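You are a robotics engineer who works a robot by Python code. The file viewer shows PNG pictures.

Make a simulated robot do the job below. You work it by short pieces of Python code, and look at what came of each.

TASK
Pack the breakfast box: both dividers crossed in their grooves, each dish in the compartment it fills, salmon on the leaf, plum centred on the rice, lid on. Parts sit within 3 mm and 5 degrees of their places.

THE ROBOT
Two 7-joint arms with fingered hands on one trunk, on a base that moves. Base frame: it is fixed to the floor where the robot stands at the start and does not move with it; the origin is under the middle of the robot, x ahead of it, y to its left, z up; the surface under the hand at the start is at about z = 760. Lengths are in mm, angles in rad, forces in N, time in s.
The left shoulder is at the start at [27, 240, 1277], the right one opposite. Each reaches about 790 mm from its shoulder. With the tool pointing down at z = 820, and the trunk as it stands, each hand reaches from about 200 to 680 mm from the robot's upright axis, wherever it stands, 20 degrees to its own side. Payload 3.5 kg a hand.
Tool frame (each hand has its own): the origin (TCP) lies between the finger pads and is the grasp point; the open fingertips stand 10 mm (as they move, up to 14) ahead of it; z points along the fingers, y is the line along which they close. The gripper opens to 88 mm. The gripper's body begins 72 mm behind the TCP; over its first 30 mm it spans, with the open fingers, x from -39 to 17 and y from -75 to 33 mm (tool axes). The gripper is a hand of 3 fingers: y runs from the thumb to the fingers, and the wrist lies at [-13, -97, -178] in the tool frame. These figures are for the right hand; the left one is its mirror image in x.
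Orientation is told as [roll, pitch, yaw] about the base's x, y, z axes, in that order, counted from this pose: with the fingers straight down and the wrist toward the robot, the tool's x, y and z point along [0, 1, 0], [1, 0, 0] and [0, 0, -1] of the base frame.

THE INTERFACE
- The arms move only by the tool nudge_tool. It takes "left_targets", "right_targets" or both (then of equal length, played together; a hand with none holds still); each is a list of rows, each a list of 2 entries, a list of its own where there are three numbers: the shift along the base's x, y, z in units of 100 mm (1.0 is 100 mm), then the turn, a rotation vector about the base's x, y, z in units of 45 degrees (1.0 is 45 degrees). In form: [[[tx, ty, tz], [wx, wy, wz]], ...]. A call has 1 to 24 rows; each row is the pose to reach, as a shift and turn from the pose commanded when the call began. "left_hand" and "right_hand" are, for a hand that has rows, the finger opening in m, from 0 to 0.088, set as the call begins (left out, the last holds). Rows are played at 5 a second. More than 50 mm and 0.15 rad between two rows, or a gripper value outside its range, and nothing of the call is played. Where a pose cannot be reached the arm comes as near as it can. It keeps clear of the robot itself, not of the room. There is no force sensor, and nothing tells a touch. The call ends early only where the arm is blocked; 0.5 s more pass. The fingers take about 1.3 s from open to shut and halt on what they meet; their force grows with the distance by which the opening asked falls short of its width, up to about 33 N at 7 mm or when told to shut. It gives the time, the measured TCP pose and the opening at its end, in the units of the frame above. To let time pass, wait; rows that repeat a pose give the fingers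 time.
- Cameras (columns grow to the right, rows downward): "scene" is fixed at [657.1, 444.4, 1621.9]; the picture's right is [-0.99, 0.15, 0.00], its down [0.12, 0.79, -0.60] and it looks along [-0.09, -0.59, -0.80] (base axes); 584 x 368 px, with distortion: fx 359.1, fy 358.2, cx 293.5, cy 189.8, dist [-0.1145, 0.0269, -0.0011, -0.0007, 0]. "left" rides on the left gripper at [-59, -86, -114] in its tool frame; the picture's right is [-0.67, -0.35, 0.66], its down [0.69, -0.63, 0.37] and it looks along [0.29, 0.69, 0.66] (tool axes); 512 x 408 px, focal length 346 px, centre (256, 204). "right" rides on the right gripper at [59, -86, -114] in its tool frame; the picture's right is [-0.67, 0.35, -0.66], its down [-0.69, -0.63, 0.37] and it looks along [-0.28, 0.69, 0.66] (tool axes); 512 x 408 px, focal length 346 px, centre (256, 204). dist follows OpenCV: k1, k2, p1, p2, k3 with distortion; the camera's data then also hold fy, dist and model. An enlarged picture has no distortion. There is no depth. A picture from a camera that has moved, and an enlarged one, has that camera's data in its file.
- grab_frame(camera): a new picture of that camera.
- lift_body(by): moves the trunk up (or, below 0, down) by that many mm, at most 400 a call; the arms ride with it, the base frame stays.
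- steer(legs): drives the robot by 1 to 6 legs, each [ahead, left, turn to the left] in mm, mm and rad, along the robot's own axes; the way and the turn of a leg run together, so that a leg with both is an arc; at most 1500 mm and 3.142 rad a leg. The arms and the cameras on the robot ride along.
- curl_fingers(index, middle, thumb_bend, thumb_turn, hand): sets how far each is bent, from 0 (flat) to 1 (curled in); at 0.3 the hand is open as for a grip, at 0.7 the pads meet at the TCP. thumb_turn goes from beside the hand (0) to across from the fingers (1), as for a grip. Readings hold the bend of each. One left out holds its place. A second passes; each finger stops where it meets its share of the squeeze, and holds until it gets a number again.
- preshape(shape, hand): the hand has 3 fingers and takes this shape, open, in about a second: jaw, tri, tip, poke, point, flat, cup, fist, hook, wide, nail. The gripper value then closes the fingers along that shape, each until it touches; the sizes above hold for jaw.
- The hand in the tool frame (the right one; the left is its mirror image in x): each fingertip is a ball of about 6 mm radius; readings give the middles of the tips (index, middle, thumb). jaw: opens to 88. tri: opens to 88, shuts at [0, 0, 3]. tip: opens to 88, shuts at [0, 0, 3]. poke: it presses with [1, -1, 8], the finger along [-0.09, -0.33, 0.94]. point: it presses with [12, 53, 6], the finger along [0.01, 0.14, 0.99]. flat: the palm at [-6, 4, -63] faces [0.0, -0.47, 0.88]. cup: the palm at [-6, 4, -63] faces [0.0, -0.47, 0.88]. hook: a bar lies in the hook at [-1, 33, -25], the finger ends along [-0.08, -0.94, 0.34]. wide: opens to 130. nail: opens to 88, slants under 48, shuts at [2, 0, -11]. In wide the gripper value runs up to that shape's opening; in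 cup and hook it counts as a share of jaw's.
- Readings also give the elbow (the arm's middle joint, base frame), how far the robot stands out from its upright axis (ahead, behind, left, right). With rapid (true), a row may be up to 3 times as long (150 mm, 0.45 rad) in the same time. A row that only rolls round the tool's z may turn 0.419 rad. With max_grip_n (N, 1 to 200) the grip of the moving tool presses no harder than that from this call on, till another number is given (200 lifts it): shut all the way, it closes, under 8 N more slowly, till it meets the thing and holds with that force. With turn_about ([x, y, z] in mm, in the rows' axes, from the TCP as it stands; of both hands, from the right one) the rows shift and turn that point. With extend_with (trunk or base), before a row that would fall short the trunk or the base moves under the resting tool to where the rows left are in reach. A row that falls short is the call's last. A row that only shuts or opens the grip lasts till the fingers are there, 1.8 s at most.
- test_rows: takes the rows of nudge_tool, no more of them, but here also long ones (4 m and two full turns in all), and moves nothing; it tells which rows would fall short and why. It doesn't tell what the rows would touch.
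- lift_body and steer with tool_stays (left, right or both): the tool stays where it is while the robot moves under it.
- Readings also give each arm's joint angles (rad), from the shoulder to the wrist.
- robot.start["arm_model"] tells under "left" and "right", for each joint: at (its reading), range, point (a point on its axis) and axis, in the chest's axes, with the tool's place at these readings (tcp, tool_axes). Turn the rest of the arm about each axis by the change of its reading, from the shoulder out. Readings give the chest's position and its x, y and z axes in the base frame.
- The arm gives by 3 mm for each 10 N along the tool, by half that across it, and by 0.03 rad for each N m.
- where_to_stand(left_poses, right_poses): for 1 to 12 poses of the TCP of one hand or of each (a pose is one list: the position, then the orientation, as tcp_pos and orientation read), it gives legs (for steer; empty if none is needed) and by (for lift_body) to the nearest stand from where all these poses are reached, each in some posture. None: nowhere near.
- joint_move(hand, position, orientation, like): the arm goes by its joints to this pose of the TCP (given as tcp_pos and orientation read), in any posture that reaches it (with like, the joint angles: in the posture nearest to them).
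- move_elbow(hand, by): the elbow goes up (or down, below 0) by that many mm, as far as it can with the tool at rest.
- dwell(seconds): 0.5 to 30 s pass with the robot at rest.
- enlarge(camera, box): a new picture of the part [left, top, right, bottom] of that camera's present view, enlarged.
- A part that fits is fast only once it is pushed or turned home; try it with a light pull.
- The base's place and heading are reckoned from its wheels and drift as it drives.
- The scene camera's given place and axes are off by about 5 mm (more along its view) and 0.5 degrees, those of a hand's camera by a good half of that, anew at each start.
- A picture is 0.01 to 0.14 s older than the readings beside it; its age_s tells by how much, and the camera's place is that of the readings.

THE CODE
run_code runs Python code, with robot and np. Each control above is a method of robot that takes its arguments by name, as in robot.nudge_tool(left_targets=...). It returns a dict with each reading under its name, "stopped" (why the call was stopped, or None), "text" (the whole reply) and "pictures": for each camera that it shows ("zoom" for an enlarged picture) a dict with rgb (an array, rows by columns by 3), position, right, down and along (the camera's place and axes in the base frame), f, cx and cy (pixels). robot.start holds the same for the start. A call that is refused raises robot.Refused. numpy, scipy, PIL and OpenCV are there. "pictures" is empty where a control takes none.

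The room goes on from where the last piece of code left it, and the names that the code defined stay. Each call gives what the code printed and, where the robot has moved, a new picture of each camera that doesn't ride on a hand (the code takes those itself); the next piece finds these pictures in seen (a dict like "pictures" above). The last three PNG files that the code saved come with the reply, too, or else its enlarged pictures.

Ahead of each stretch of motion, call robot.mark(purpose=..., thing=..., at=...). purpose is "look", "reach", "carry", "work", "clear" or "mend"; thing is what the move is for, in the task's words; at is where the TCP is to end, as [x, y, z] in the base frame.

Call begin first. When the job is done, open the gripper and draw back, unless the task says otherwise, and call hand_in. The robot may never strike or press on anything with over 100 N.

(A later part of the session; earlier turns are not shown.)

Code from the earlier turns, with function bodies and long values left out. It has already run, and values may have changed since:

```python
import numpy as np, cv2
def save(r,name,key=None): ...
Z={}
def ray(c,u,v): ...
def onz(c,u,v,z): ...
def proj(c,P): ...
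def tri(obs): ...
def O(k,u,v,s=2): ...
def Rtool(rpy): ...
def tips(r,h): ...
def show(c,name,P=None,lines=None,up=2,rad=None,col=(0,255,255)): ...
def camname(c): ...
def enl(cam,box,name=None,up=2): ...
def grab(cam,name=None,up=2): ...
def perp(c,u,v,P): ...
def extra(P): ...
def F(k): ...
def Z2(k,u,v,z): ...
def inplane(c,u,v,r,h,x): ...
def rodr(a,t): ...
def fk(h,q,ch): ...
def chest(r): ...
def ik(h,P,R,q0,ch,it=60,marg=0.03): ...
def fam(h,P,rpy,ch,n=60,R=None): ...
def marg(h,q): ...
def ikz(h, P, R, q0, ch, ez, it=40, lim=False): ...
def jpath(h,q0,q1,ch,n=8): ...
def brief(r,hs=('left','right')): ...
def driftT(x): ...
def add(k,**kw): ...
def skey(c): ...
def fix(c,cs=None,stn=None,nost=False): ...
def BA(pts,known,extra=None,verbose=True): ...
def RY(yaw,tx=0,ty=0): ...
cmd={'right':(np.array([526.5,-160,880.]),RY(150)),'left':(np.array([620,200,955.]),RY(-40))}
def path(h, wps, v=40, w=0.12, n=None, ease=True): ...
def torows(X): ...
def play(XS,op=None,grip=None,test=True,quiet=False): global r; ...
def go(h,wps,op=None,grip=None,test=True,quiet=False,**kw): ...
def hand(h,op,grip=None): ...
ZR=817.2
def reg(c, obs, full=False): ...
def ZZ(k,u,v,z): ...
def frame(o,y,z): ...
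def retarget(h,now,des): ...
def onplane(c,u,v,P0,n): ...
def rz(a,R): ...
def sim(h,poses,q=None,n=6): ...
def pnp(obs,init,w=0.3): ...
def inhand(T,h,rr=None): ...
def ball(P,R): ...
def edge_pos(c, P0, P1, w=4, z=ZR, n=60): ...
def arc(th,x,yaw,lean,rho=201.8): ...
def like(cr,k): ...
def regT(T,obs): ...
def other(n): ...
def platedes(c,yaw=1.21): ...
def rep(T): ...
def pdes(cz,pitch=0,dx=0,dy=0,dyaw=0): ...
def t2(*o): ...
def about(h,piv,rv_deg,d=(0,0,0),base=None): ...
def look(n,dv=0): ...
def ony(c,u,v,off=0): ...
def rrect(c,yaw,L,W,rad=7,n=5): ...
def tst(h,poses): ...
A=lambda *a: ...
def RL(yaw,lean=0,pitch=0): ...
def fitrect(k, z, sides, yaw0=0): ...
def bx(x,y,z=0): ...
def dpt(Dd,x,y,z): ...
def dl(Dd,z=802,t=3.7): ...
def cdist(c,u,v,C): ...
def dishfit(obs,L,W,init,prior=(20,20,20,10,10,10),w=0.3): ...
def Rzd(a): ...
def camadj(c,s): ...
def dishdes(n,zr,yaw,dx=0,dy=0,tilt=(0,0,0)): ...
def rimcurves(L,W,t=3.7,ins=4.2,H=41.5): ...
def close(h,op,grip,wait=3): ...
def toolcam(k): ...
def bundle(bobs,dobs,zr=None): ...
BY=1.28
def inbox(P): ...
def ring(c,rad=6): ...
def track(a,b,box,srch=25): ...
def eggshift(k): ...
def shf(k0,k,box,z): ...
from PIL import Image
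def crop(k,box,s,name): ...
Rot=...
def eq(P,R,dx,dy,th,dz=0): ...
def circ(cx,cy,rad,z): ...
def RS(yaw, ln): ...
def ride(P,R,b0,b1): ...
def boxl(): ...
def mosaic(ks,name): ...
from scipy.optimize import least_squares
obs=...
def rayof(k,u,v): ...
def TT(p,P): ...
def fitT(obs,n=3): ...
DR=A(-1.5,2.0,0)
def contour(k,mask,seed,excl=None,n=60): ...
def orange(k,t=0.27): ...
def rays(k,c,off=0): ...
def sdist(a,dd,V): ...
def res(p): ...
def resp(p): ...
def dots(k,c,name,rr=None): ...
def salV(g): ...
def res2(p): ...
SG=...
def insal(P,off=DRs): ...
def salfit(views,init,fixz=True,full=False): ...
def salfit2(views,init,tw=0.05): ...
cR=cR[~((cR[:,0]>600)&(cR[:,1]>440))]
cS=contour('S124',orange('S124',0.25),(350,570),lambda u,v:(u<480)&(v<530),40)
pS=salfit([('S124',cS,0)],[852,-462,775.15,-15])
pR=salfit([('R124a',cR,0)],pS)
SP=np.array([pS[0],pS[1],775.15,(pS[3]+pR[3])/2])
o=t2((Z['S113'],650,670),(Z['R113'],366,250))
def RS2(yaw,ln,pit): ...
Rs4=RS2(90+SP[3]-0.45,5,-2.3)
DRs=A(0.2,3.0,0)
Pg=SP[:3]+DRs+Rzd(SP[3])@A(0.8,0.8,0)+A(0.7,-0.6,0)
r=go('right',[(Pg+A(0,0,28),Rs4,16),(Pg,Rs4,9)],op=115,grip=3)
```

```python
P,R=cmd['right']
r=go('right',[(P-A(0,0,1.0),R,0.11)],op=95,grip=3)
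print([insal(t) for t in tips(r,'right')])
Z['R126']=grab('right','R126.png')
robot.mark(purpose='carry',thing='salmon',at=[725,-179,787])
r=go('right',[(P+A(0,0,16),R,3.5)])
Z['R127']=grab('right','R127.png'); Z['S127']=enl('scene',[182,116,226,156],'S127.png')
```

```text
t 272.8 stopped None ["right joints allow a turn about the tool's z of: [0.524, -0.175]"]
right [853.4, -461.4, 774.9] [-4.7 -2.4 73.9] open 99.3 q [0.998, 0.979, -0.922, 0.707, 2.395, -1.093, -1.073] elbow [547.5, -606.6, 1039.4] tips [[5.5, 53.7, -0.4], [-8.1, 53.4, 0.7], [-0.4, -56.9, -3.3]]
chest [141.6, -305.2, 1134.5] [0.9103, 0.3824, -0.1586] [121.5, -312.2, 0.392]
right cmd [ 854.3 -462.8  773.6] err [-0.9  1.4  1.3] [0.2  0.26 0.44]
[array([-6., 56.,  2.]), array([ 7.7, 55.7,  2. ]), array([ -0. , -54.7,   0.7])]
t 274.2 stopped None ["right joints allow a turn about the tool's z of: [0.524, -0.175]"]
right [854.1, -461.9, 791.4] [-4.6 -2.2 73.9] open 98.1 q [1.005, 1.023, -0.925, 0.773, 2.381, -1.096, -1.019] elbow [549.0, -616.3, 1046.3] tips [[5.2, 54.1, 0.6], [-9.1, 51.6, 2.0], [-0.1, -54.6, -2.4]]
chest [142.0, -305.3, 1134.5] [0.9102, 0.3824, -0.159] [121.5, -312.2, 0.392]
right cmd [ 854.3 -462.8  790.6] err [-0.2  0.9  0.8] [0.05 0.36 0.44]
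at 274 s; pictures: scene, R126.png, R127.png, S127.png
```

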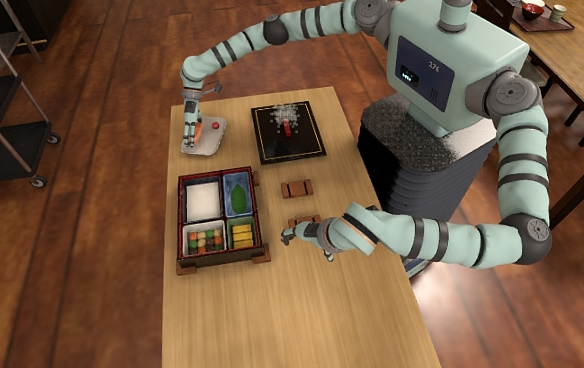

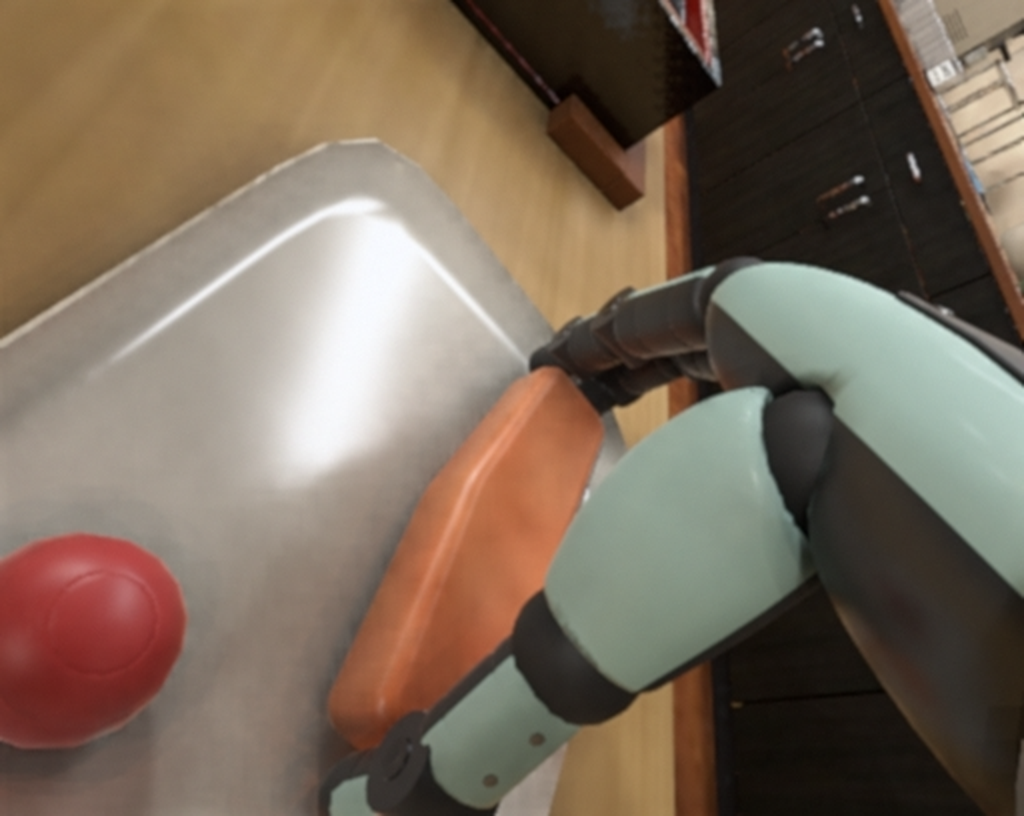

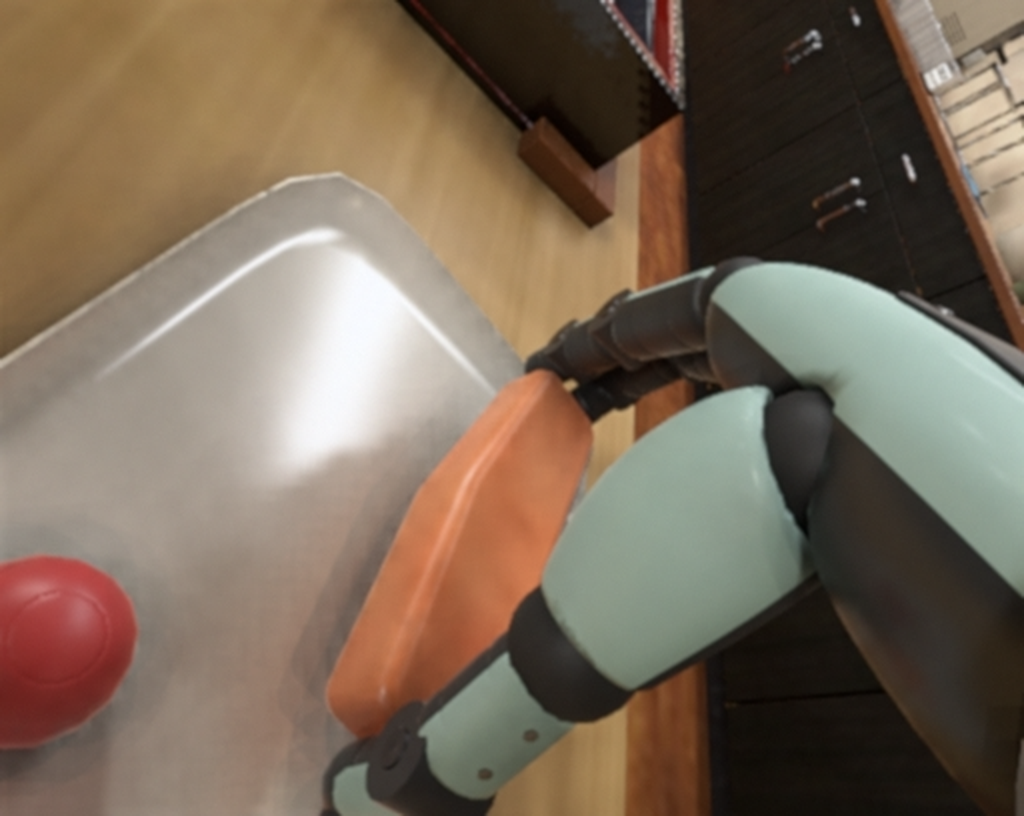

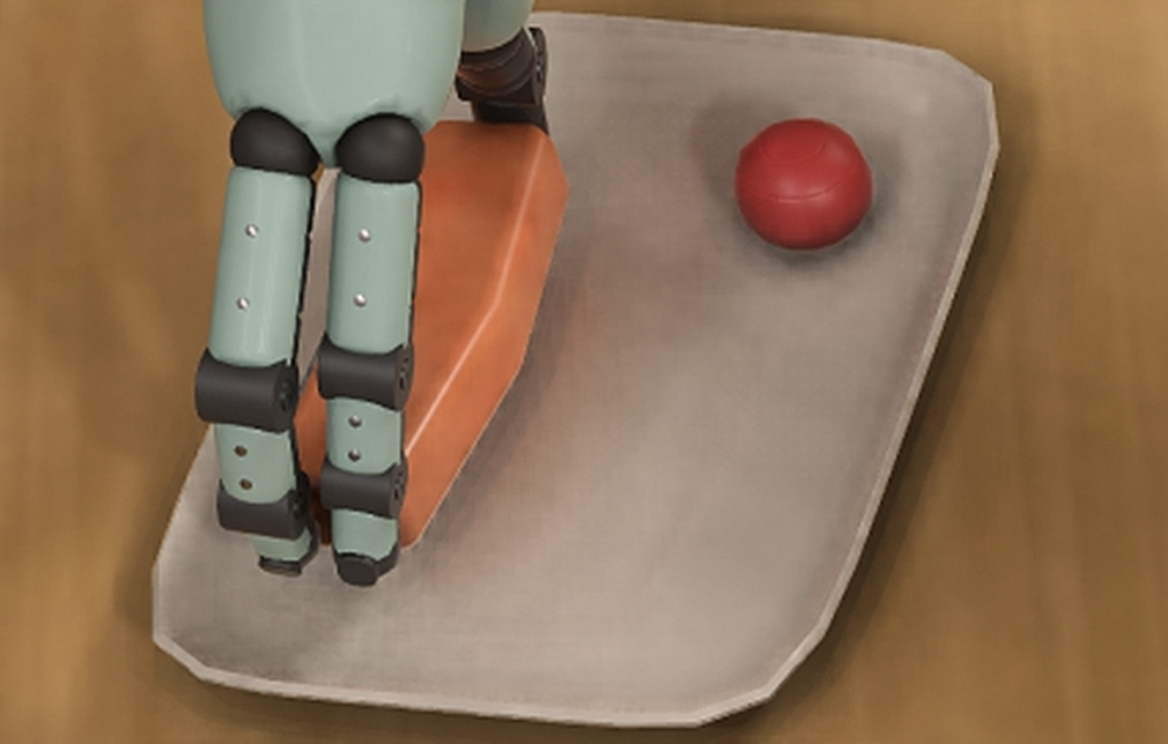

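```python
Z['R127a']=enl('right',[130,160,330,408],'R127a.png')
cR=contour('R127a',orange('R127a',0.30),(500,400),lambda u,v:((u>365)&(v>560))|((u>560)&(v>310)))
cS=contour('S127',orange('S127',0.3),(480,250),lambda u,v:(u<445)&(v<500)|(u<405),25)
dots('R127a',cR,'o1.png'); dots('S127',cS,'o2.png')
p=salfit2([('R127a',cR,DRs),('S127',cS,0)],SP+[0,0,16,0],tw=0.02)
Pm=np.array(r['right_tcp_pos']); Rm=Rtool(r['right_orientation'])
print('in hand',(Rm.T@(p[:3]+DRs-Pm)).round(1))
```

```text
fit [ 848.91 -465.22  791.51  -16.81    0.71   -0.96    0.89    0.89] res 0.6 9.12
in hand [ 4.7 -1.7 -0.6]
at 274 s; pictures: R127a.png, o1.png, o2.png
```

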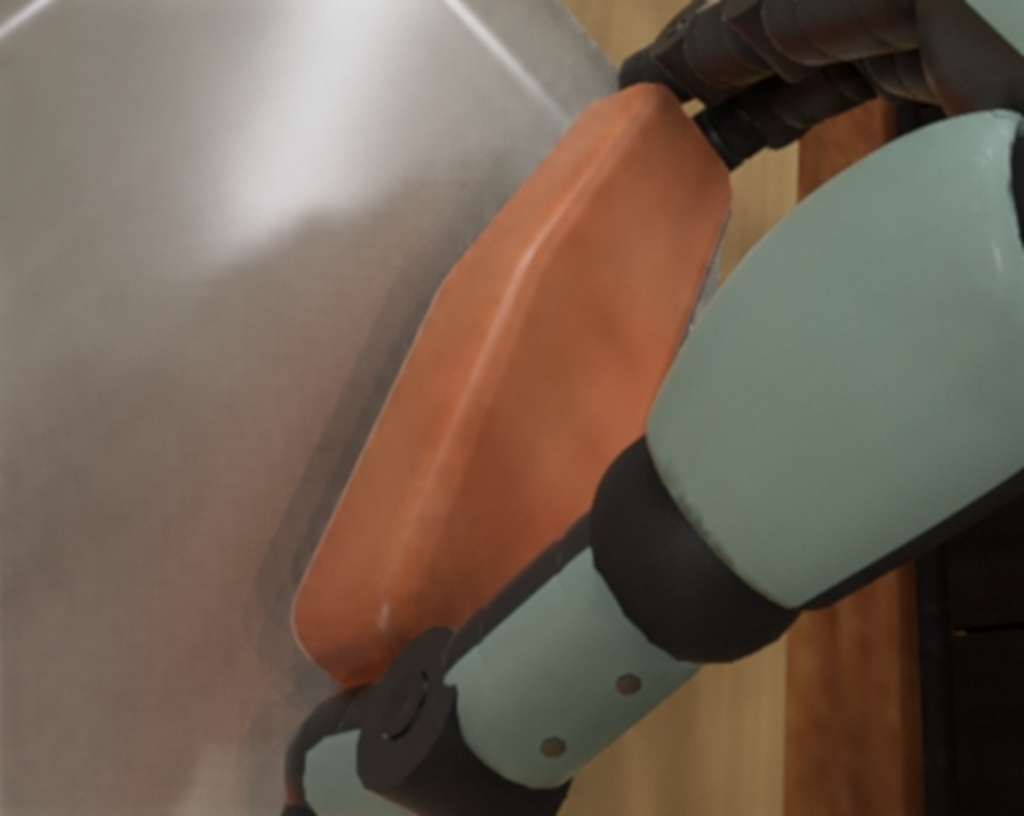

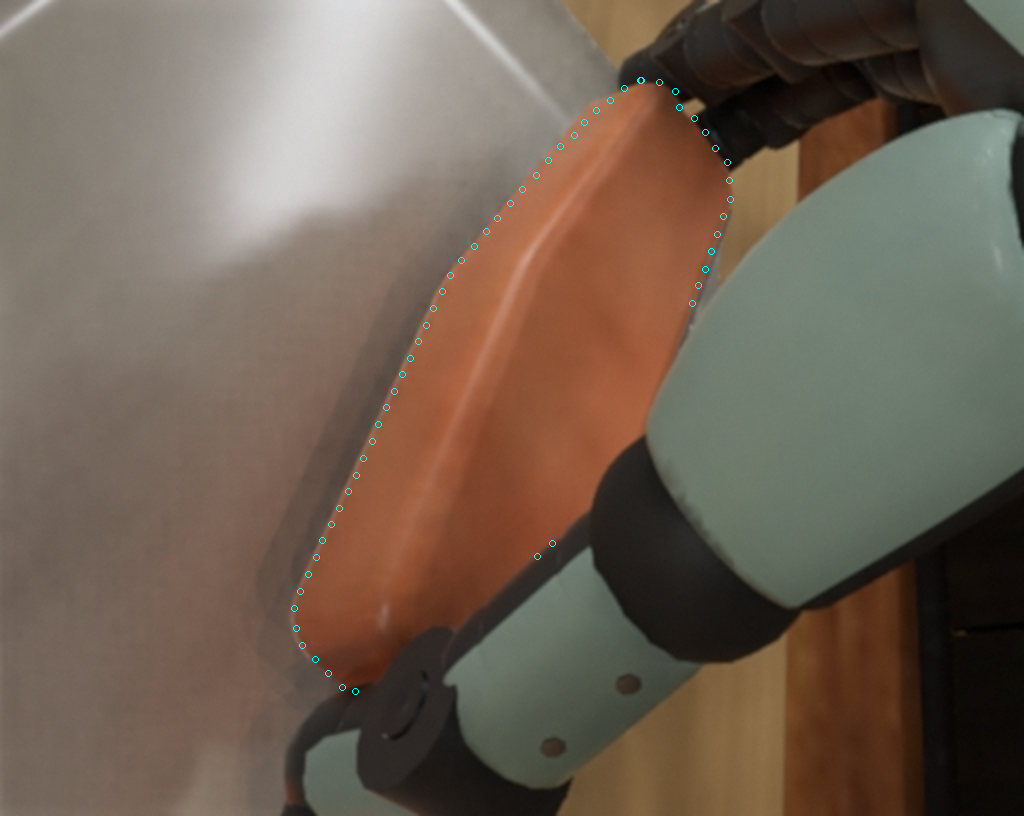

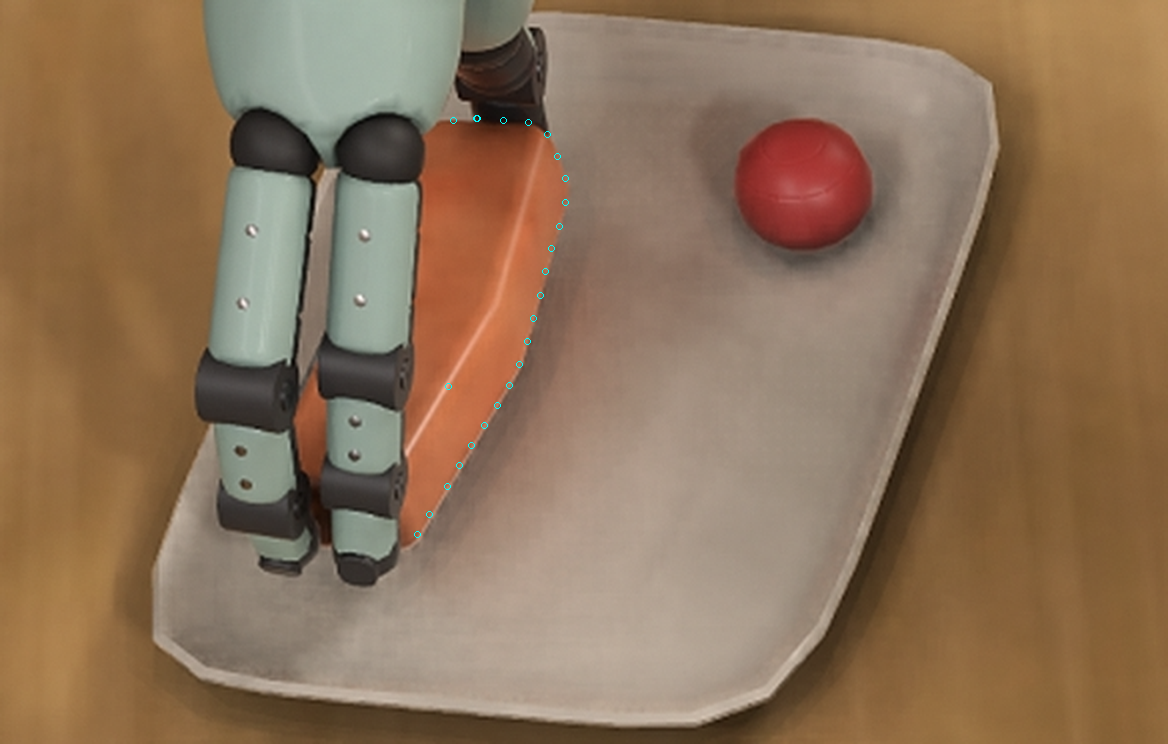

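```python
P,R=cmd['right']
Rp=RS2(90.7,5,-2.3)
LC=bx(-58.7,-49.3,786.3)
Pp=LC+DR-Rp@A(1.2,-1.2,0)
print(Pp)
robot.mark(purpose='carry',thing='salmon',at=[float(v) for v in Pp])
wp=[(P+A(-10,30,50),Rzd(2)@R,22),(A(800,-345,856),Rzd(9)@R,40),(Pp+A(6,-22,62),Rp,40),(Pp+A(0,0,32),Rp,20)]
r=go('right',wp)
Z['R128']=grab('right','R128.png'); Z['S128']=enl('scene',[212,160,266,222],'S128.png'); Z['L128']=enl('left',[230,0,370,130],'L128.png')
```

```text
[ 726.09242739 -177.48546244  786.45256179]
t 277.0 stopped None ["right joints allow a turn about the tool's z of: [0.175, -0.873]"]
right [725.7, -175.5, 819.8] [-4.8 -2.1 91.2] open 98.1 q [1.269, 0.775, -1.22, 1.248, 1.937, -0.857, -0.452] elbow [579.3, -517.8, 1061.1] tips [[5.3, 51.6, -0.3], [-9.1, 51.6, 2.0], [-0.1, -54.6, -2.4]]
chest [141.4, -303.9, 1135.2] [0.9102, 0.3822, -0.1596] [121.5, -312.2, 0.392]
right cmd [ 726.1 -177.5  818.5] err [-0.4  2.   1.3] [-0.18  0.25  0.32]
at 277 s; pictures: scene, R128.png, S128.png, L128.png
```

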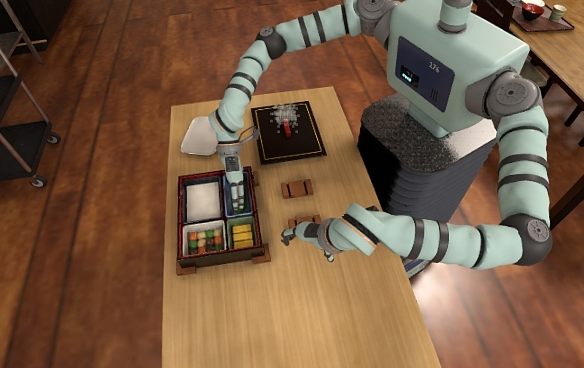

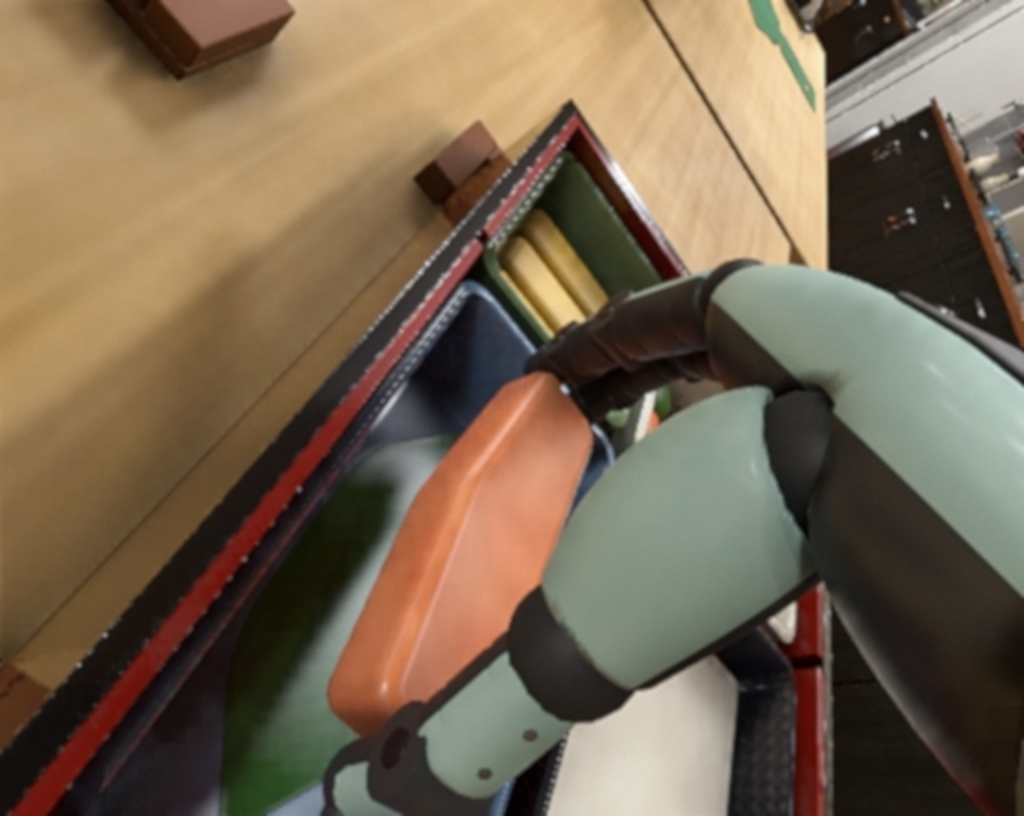

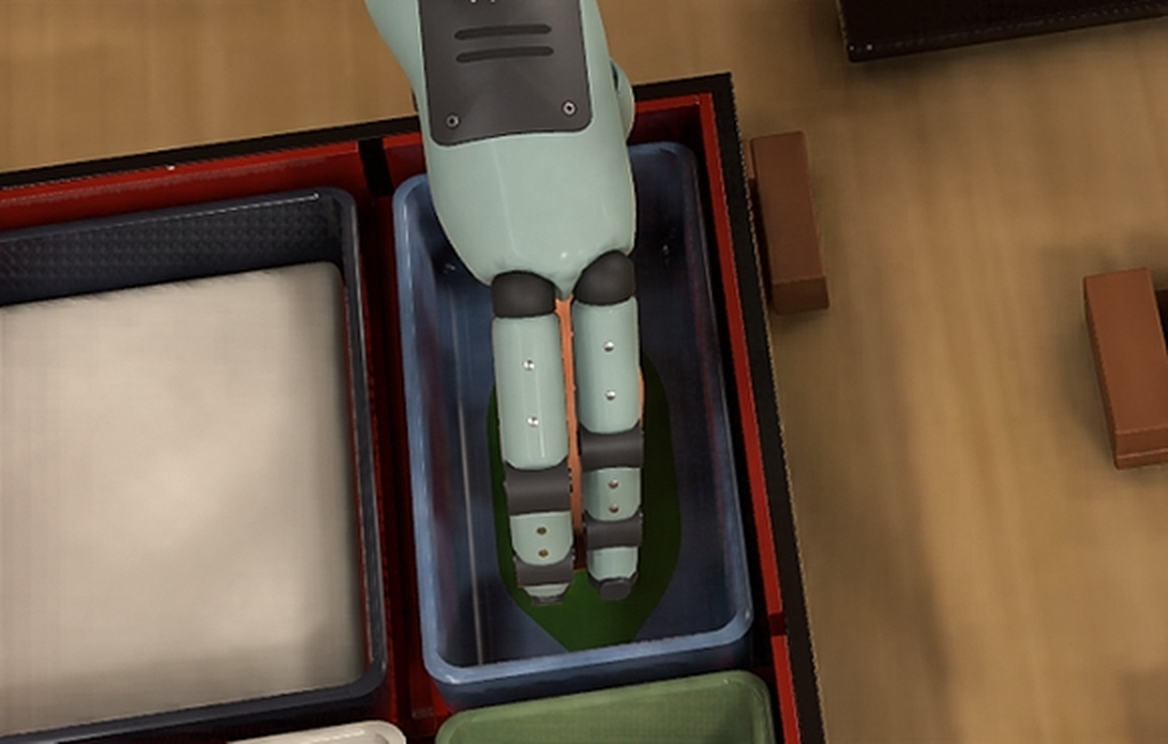

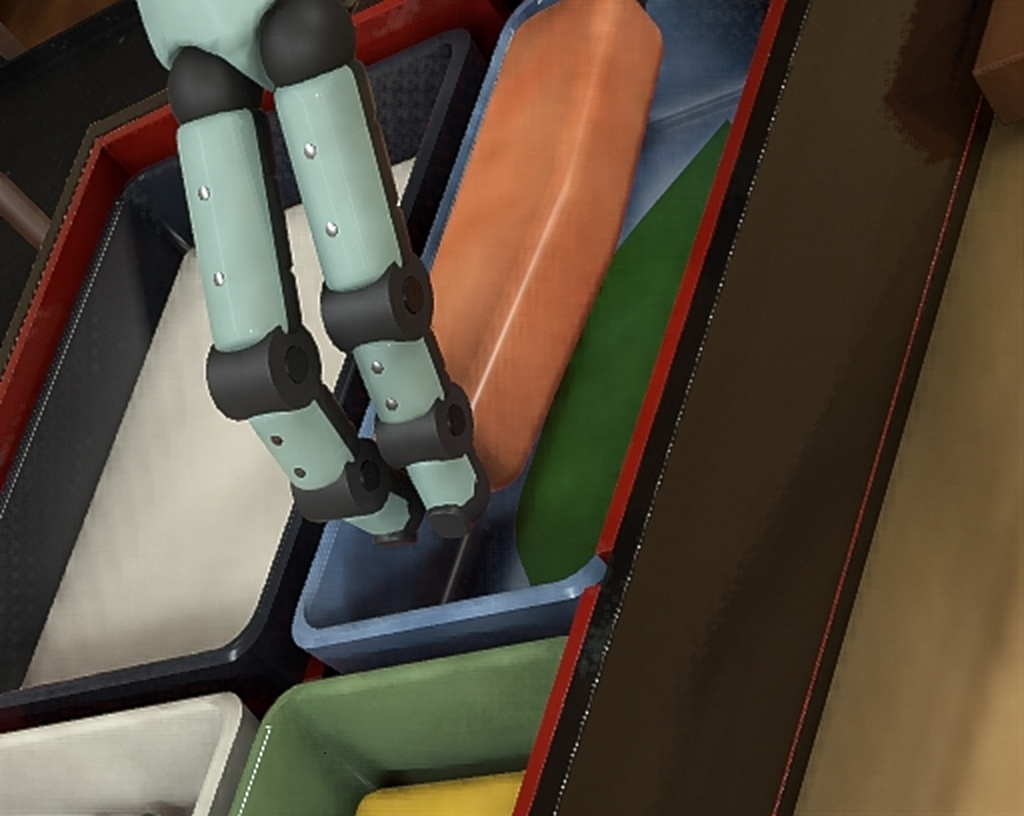

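```python
Z['R128a']=enl('right',[130,160,330,408],'R128a.png'); Z['R128b']=enl('right',[215,40,325,150],'R128b.png'); Z['R128c']=enl('right',[340,290,440,380],'R128c.png'); Z['R128d']=enl('right',[0,280,160,408],'R128d.png')
Z['L128a']=enl('left',[265,0,345,90],'L128a.png')
for k in ['R128b','R128c','R128d']: Image.open(k+'.png').save(k+'.png')
```

```text
at 277 s; pictures: R128b.png, R128c.png, R128d.png
```

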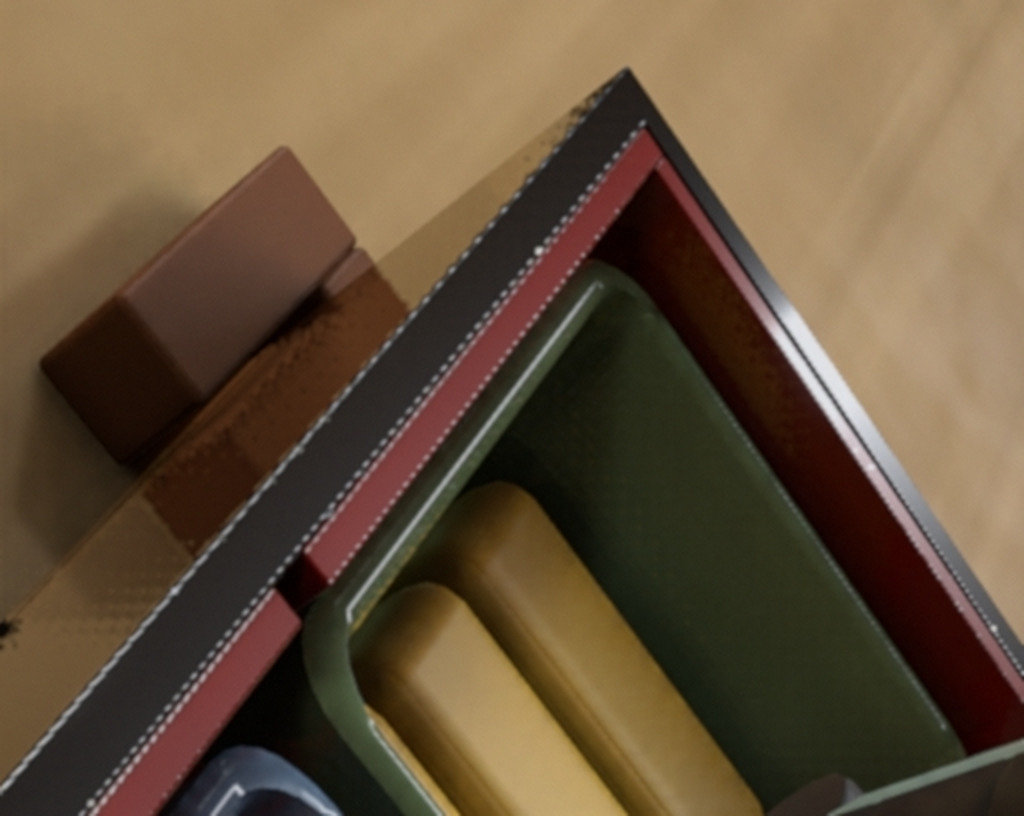

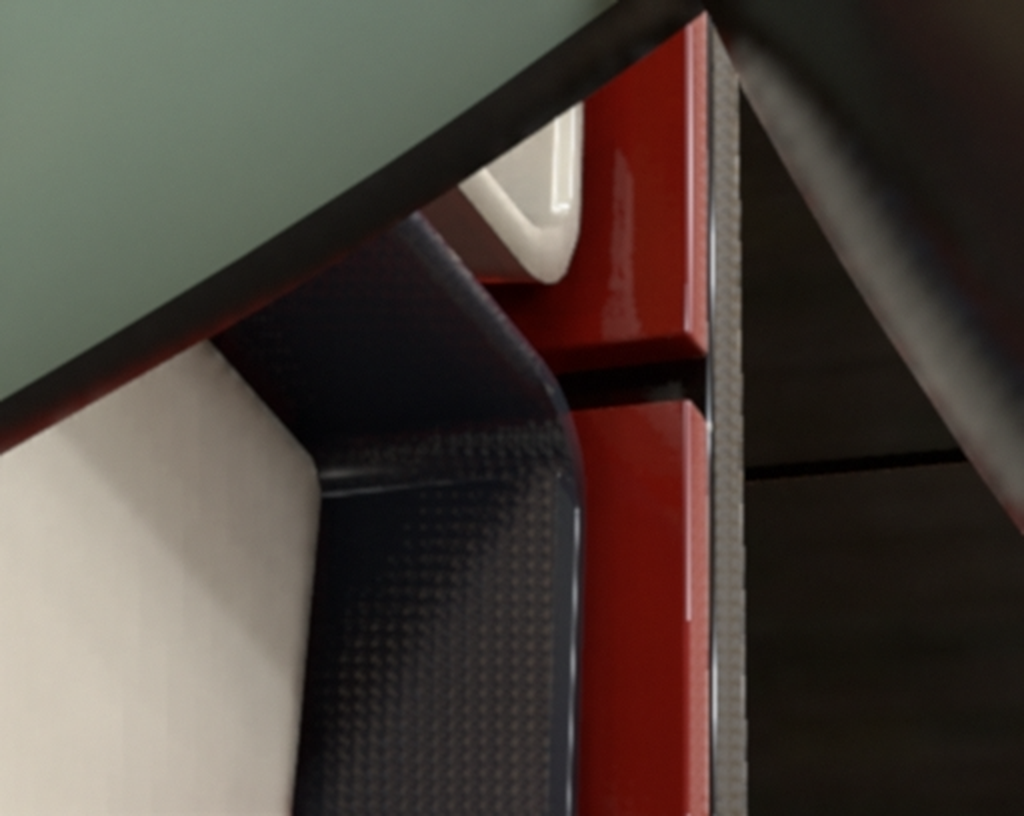

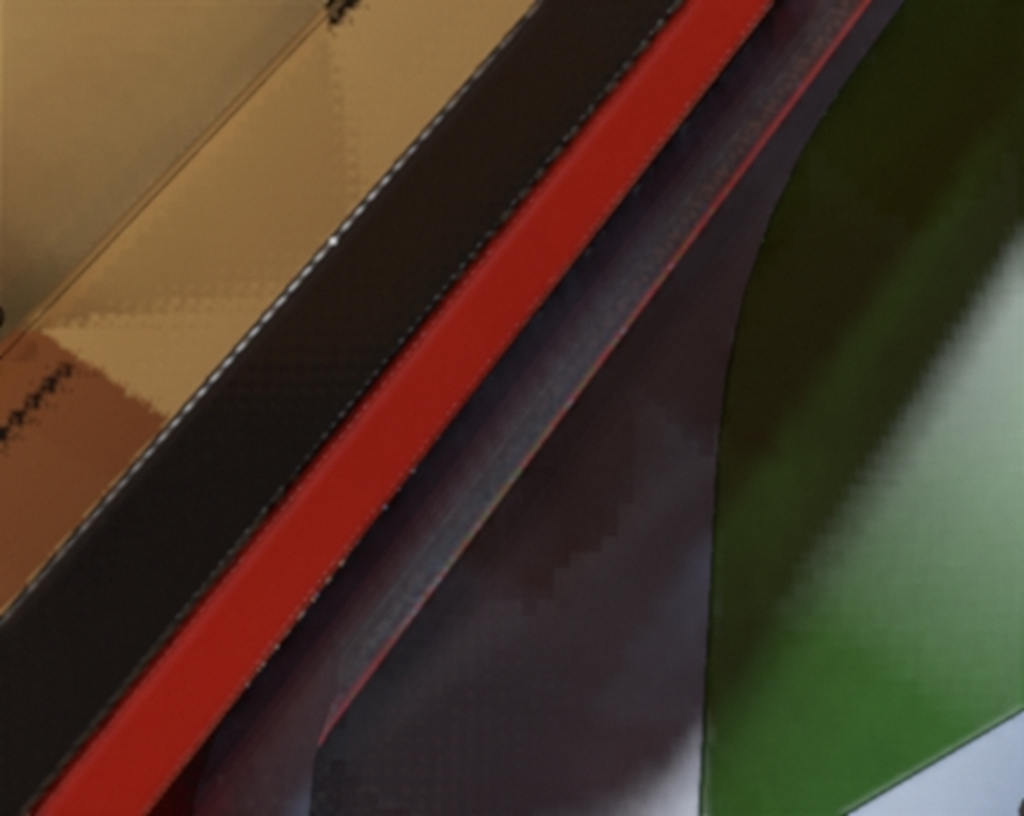

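```python
def regcam(pts,lns=(),prior=(3,3,3,0.5,0.5,0.5)):
    """returns function mapping rays (a,dd) of this camera pose into the world (box) frame"""
    k0=pts[0][0]; c0=np.array(F(k0)['position'],float)
    rs=[(rayof(k,u,v),bx(*q)) for k,u,v,q in pts]
    ls=[(rayof(k,u,v),bx(*q0),bx(*q1)) for k,u,v,q0,q1 in lns]
    def mp(p,a,dd):
        Q=Rot.from_rotvec(np.radians(p[3:])).as_matrix(); return (a-c0)@Q.T+c0+p[:3], dd@Q.T
    def res(p,pr=True):
        o=[]
        for (a,dd),P in rs:
            a,dd=mp(p,a,dd); e=P-a; o+=list(e-dd*(e@dd))
        for (a,dd),P0,P1 in ls:
            a,dd=mp(p,a,dd); n=np.cross(dd,P1-P0); n/=np.linalg.norm(n); o.append((P0-a)@n)
        return np.r_[o,0.3*p/np.array(prior)] if pr else np.array(o)
    t=least_squares(res,np.zeros(6)); print('regcam',t.x.round(2),'max res',np.abs(res(t.x,False)).max().round(2))
    return lambda a,dd: mp(t.x,a,dd)
NI=((-98.35,-100,ZR),(-98.35,100,ZR)); NO=((-106.8,-100,ZR),(-106.8,100,ZR))
mR=regcam([('R128b',627,66,(-106.8,136.6,ZR)),('R128b',655,168,(-98.35,128.35,ZR)),('R128b',315,604,(-98.35,28.3,ZR)),('R128c',685.5,366.5,(98.35,28.3,ZR)),('R128d',702,894,(-58.4,-110.3,777))],
          [('R128d',775,5,*NI),('R128d',150,812,*NI),('R128d',535,5,*NO),('R128d',5,615,*NO)])
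mL=regcam([o for o in obs[8:]])
cR=contour('R128a',orange('R128a',0.25),(500,400),lambda u,v:((u>350)&(v>470)&(u+v>1030))|((u>560)&(v>310)))
cL=contour('L128a',orange('L128a',0.22),(560,300),lambda u,v:(u<520)&(v>300),40)
dots('R128a',cR,'o1.png'); dots('L128a',cL,'o2.png')
def salfit3(RR,init,tw=0.02,ws=None):
    def f(p):
        Q=Rzd(p[3])@Rot.from_rotvec(np.radians([p[4],p[5],0])).as_matrix(); V=(salV(SG)*[p[7],p[6],p[7]])@Q.T+p[:3]
        return np.concatenate([sdist(a,dd,V)-SG[6] for a,dd in RR]+[tw*p[4:6],[10*(p[7]-1-0.5*(1-p[6]))]])
    t=least_squares(f,np.r_[init,0,0,1,1],loss='soft_l1',f_scale=0.3); print('fit box',inbox(t.x[:3]).round(2),'yaw,pitch,roll',(t.x[3:6]-[BY,0,0]).round(1),'scale',t.x[6:].round(2),'res',np.abs(f(t.x)).mean().round(2),np.abs(f(t.x)).max().round(2)); return t.x
p=salfit3([mR(*rays('R128a',cR)),mL(*rays('L128a',cL))],np.r_[bx(-58,-48,820),1])
```

```text
regcam [ 0.98 -2.48  2.12 -0.01  0.03 -0.04] max res 0.45
regcam [ 0.65 -0.37 -1.16 -0.07  0.15 -0.  ] max res 0.47
fit box [-62.6 -33.9 821.3] yaw,pitch,roll [ -1.1   5.4 -22.3] scale [1.13 0.91] res 2.48 17.0
at 277 s; pictures: o1.png, o2.png
```

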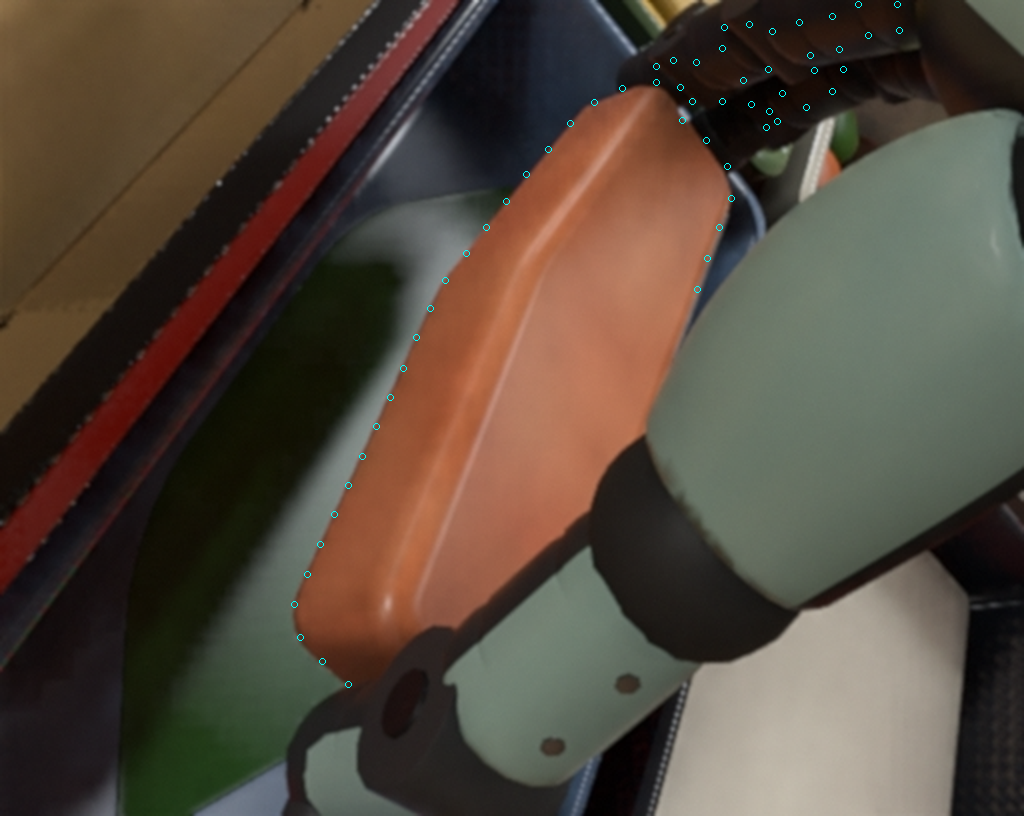

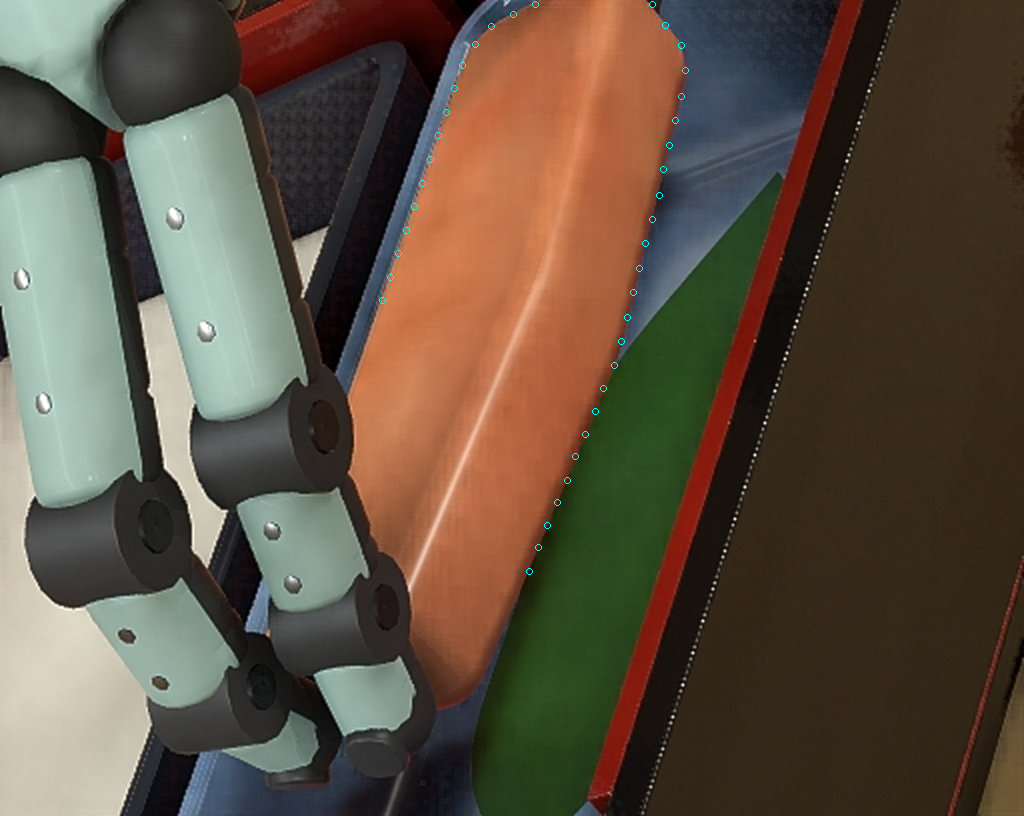

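```python
def orange2(k,t=0.25,mn=75):
    a=Z[k]['rgb'].astype(float); return ((a[...,0]-a[...,1])/(a[...,0]+10)>t)&(a[...,0]>mn)
cR=contour('R128a',orange2('R128a',0.25,80),(500,400),lambda u,v:((u>345)&(v>470)&(u+v>1020))|((u>560)&(v>310)))
cL=contour('L128a',orange2('L128a',0.22),(560,300),lambda u,v:(u<450)&(v>320),45)
dots('R128a',cR,'o1.png')
RRs=[mR(*rays('R128a',cR)),mL(*rays('L128a',cL))]
p=salfit3(RRs,np.r_[bx(-58,-48,820),1])
_=salfit3(RRs[:1],np.r_[bx(-58,-48,820),1]); _=salfit3(RRs[1:],np.r_[bx(-58,-48,820),1])
print([inbox(t-DR).round(1) for t in tips(r,'right')])
```

```text
fit box [-60.8 -45.6 818.4] yaw,pitch,roll [-0.7 -0.9  5.1] scale [0.9  0.99] res 0.41 12.41
fit box [-58.9 -43.6 814.7] yaw,pitch,roll [0.8 1.7 2.5] scale [0.9  1.01] res 0.22 2.15
fit box [-215.1  118.2  954.1] yaw,pitch,roll [16.9 15.6 -1.2] scale [0.52 0.16] res 0.56 10.81
[array([-63.1,   5.5, 821.6]), array([-48.6,   5.5, 820.5]), array([ -58. , -100.8,  820.2])]
at 277 s; pictures: o1.png
```

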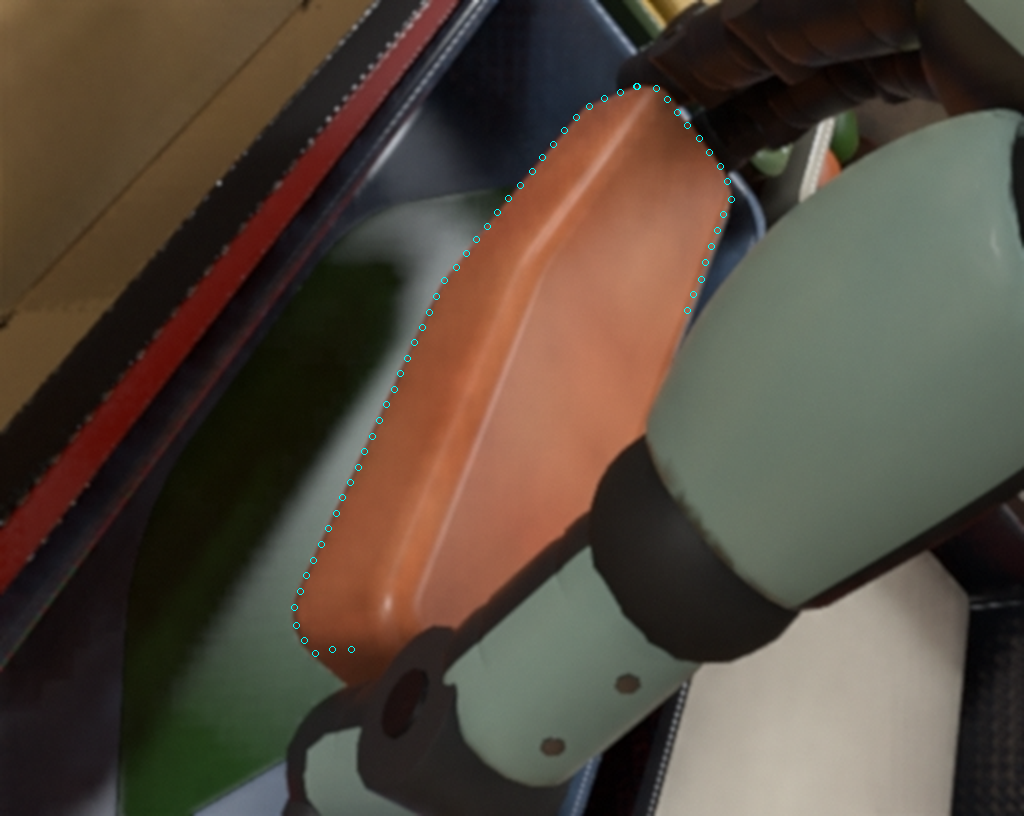

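```python
cR2=np.r_[cR[~((cR[:,0]>325)&(cR[:,1]>640))],[[325,665],[347,684]]]
def resid(RR,p):
    Q=Rzd(p[3])@Rot.from_rotvec(np.radians([p[4],p[5],0])).as_matrix(); V=(salV(SG)*[p[7],p[6],p[7]])@Q.T+p[:3]
    return sdist(*RR,V)-SG[6]
rl=resid(mL(*rays('L128a',cL)),p); print(cL[np.abs(rl)>2])
cL2=cL[np.abs(rl)<2.5]
RRs=[mR(*rays('R128a',cR2)),mL(*rays('L128a',cL2))]
p=salfit3(RRs,np.r_[bx(-58,-48,820),1],tw=0.005)
dots('R128a',cR2,'o1.png',resid(RRs[0],p)); dots('L128a',cL2,'o2.png',resid(RRs[1],p))
def tri2(*RR):
    M=np.zeros((3,3)); b=np.zeros(3)
    for a,dd in RR:
        a=np.ravel(a); dd=np.ravel(dd); N=np.eye(3)-np.outer(dd,dd); M+=N; b+=N@a
    X=np.linalg.solve(M,b); return X,[round(float(np.linalg.norm(np.cross(X-np.ravel(a),np.ravel(dd)))),2) for a,dd in RR]
X,e=tri2(mR(*rays('R128a',[(522,262)])),mL(*rays('L128a',[(547,268)]))); print('belly top',inbox(X).round(1),e)
X,e=tri2(mR(*rays('R128a',[(443,283)])),mL(*rays('L128a',[(622,345)]))); print('belly bottom',inbox(X).round(1),e)
```

```text
[[453. 481.]
 [456. 478.]]
fit box [-60.7 -45.8 818.2] yaw,pitch,roll [-0.5 -0.7  5.6] scale [0.9  0.99] res 0.16 0.92
belly top [-74.  -45.9 825.7] [0.03, 0.03]
belly bottom [-75.5 -45.9 811.8] [0.08, 0.08]
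at 277 s; pictures: o1.png, o2.png
```

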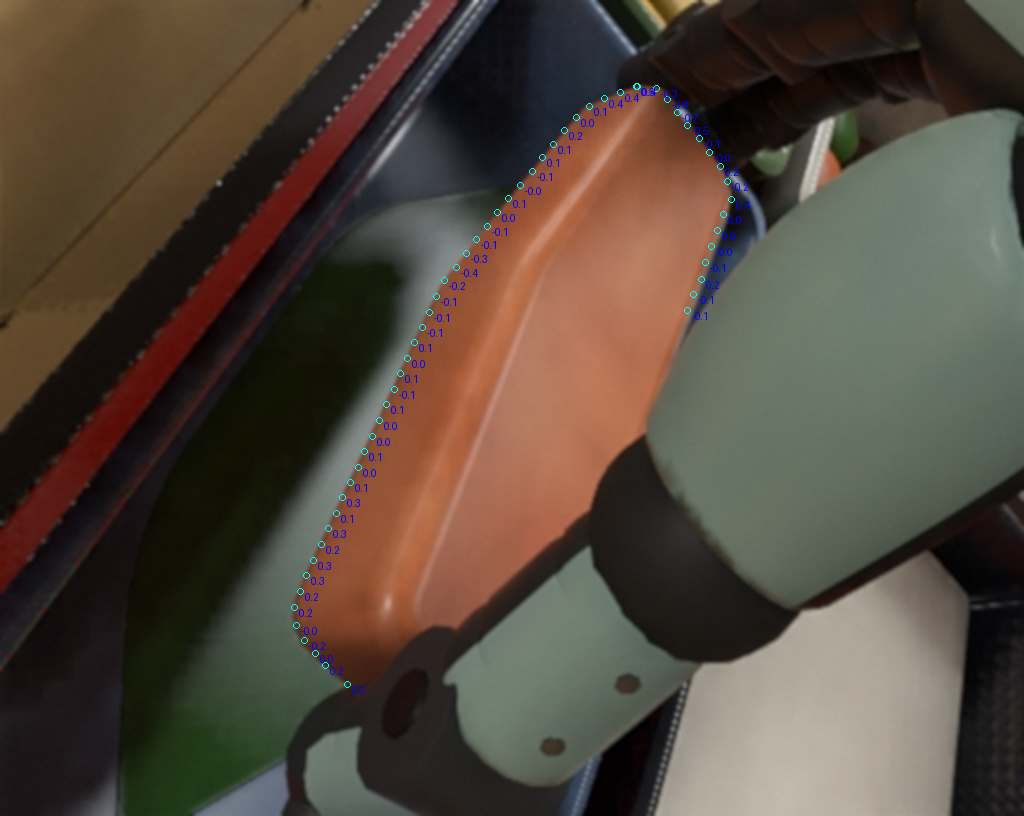

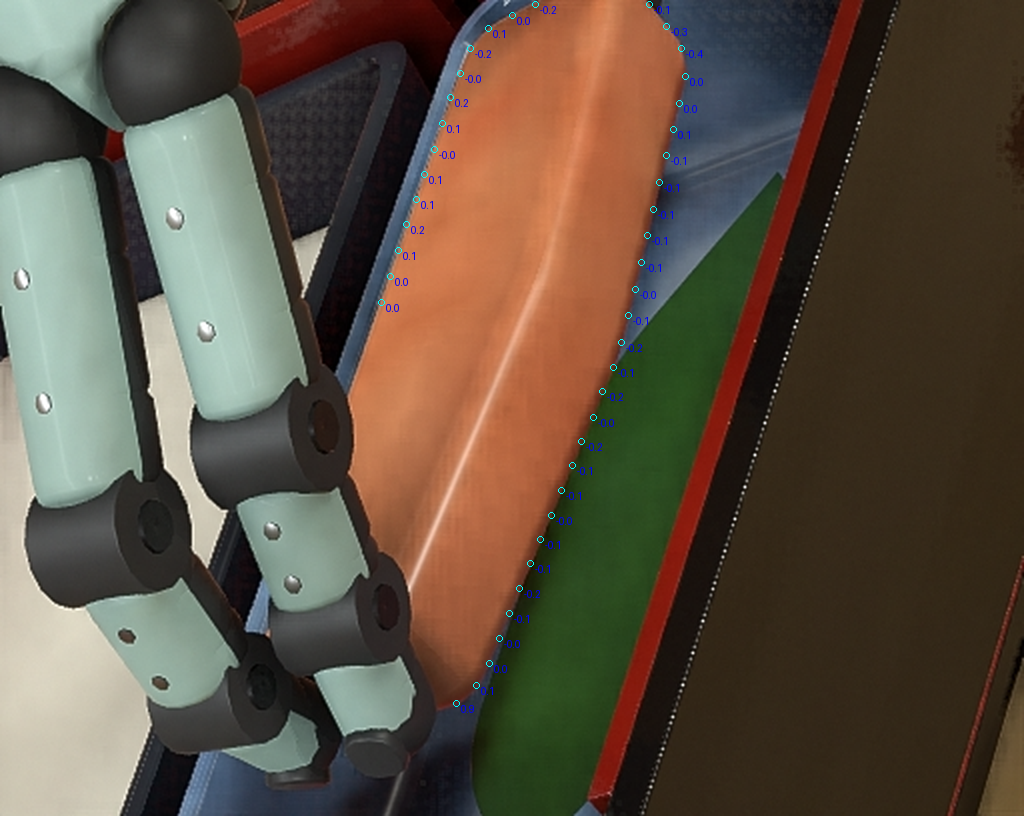

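```python
P,R=cmd['right']
dd=bx(2.7,-3.0,0)-bx(0,0,0)
Pn=P+dd+A(0,0,-26)
robot.mark(purpose='carry',thing='salmon',at=[float(v) for v in Pn-A(0,0,5)])
r=go('right',[(P+dd+A(0,0,-10),R,8),(Pn,R,8)])
Z['R129']=grab('right','R129.png'); Z['R129a']=enl('right',[130,160,330,408],'R129a.png'); Z['L129a']=enl('left',[275,0,355,100],'L129a.png')
Z['R129b']=enl('right',[235,0,345,125],'R129b.png'); Z['R129c']=enl('right',[370,270,470,360],'R129c.png')
for k in ['R129','L129a','R129b']: Image.open(k+'.png').save(k+'.png')
```

```text
t 278.7 stopped None ["right joints allow a turn about the tool's z of: [0.175, -0.698]"]
right [727.8, -180.2, 791.0] [-4.7 -2.2 91.1] open 98.1 q [1.22, 0.737, -1.203, 1.185, 1.934, -0.834, -0.527] elbow [573.8, -517.5, 1043.6] tips [[5.3, 51.6, -0.3], [-9.1, 51.6, 2.0], [-0.1, -54.6, -2.4]]
chest [141.3, -304.0, 1135.2] [0.9102, 0.3822, -0.1595] [121.5, -312.2, 0.392]
right cmd [ 728.9 -180.4  792.5] err [-1.1  0.2 -1.5] [-0.12  0.3   0.21]
at 279 s; pictures: scene, R129.png, L129a.png, R129b.png
```

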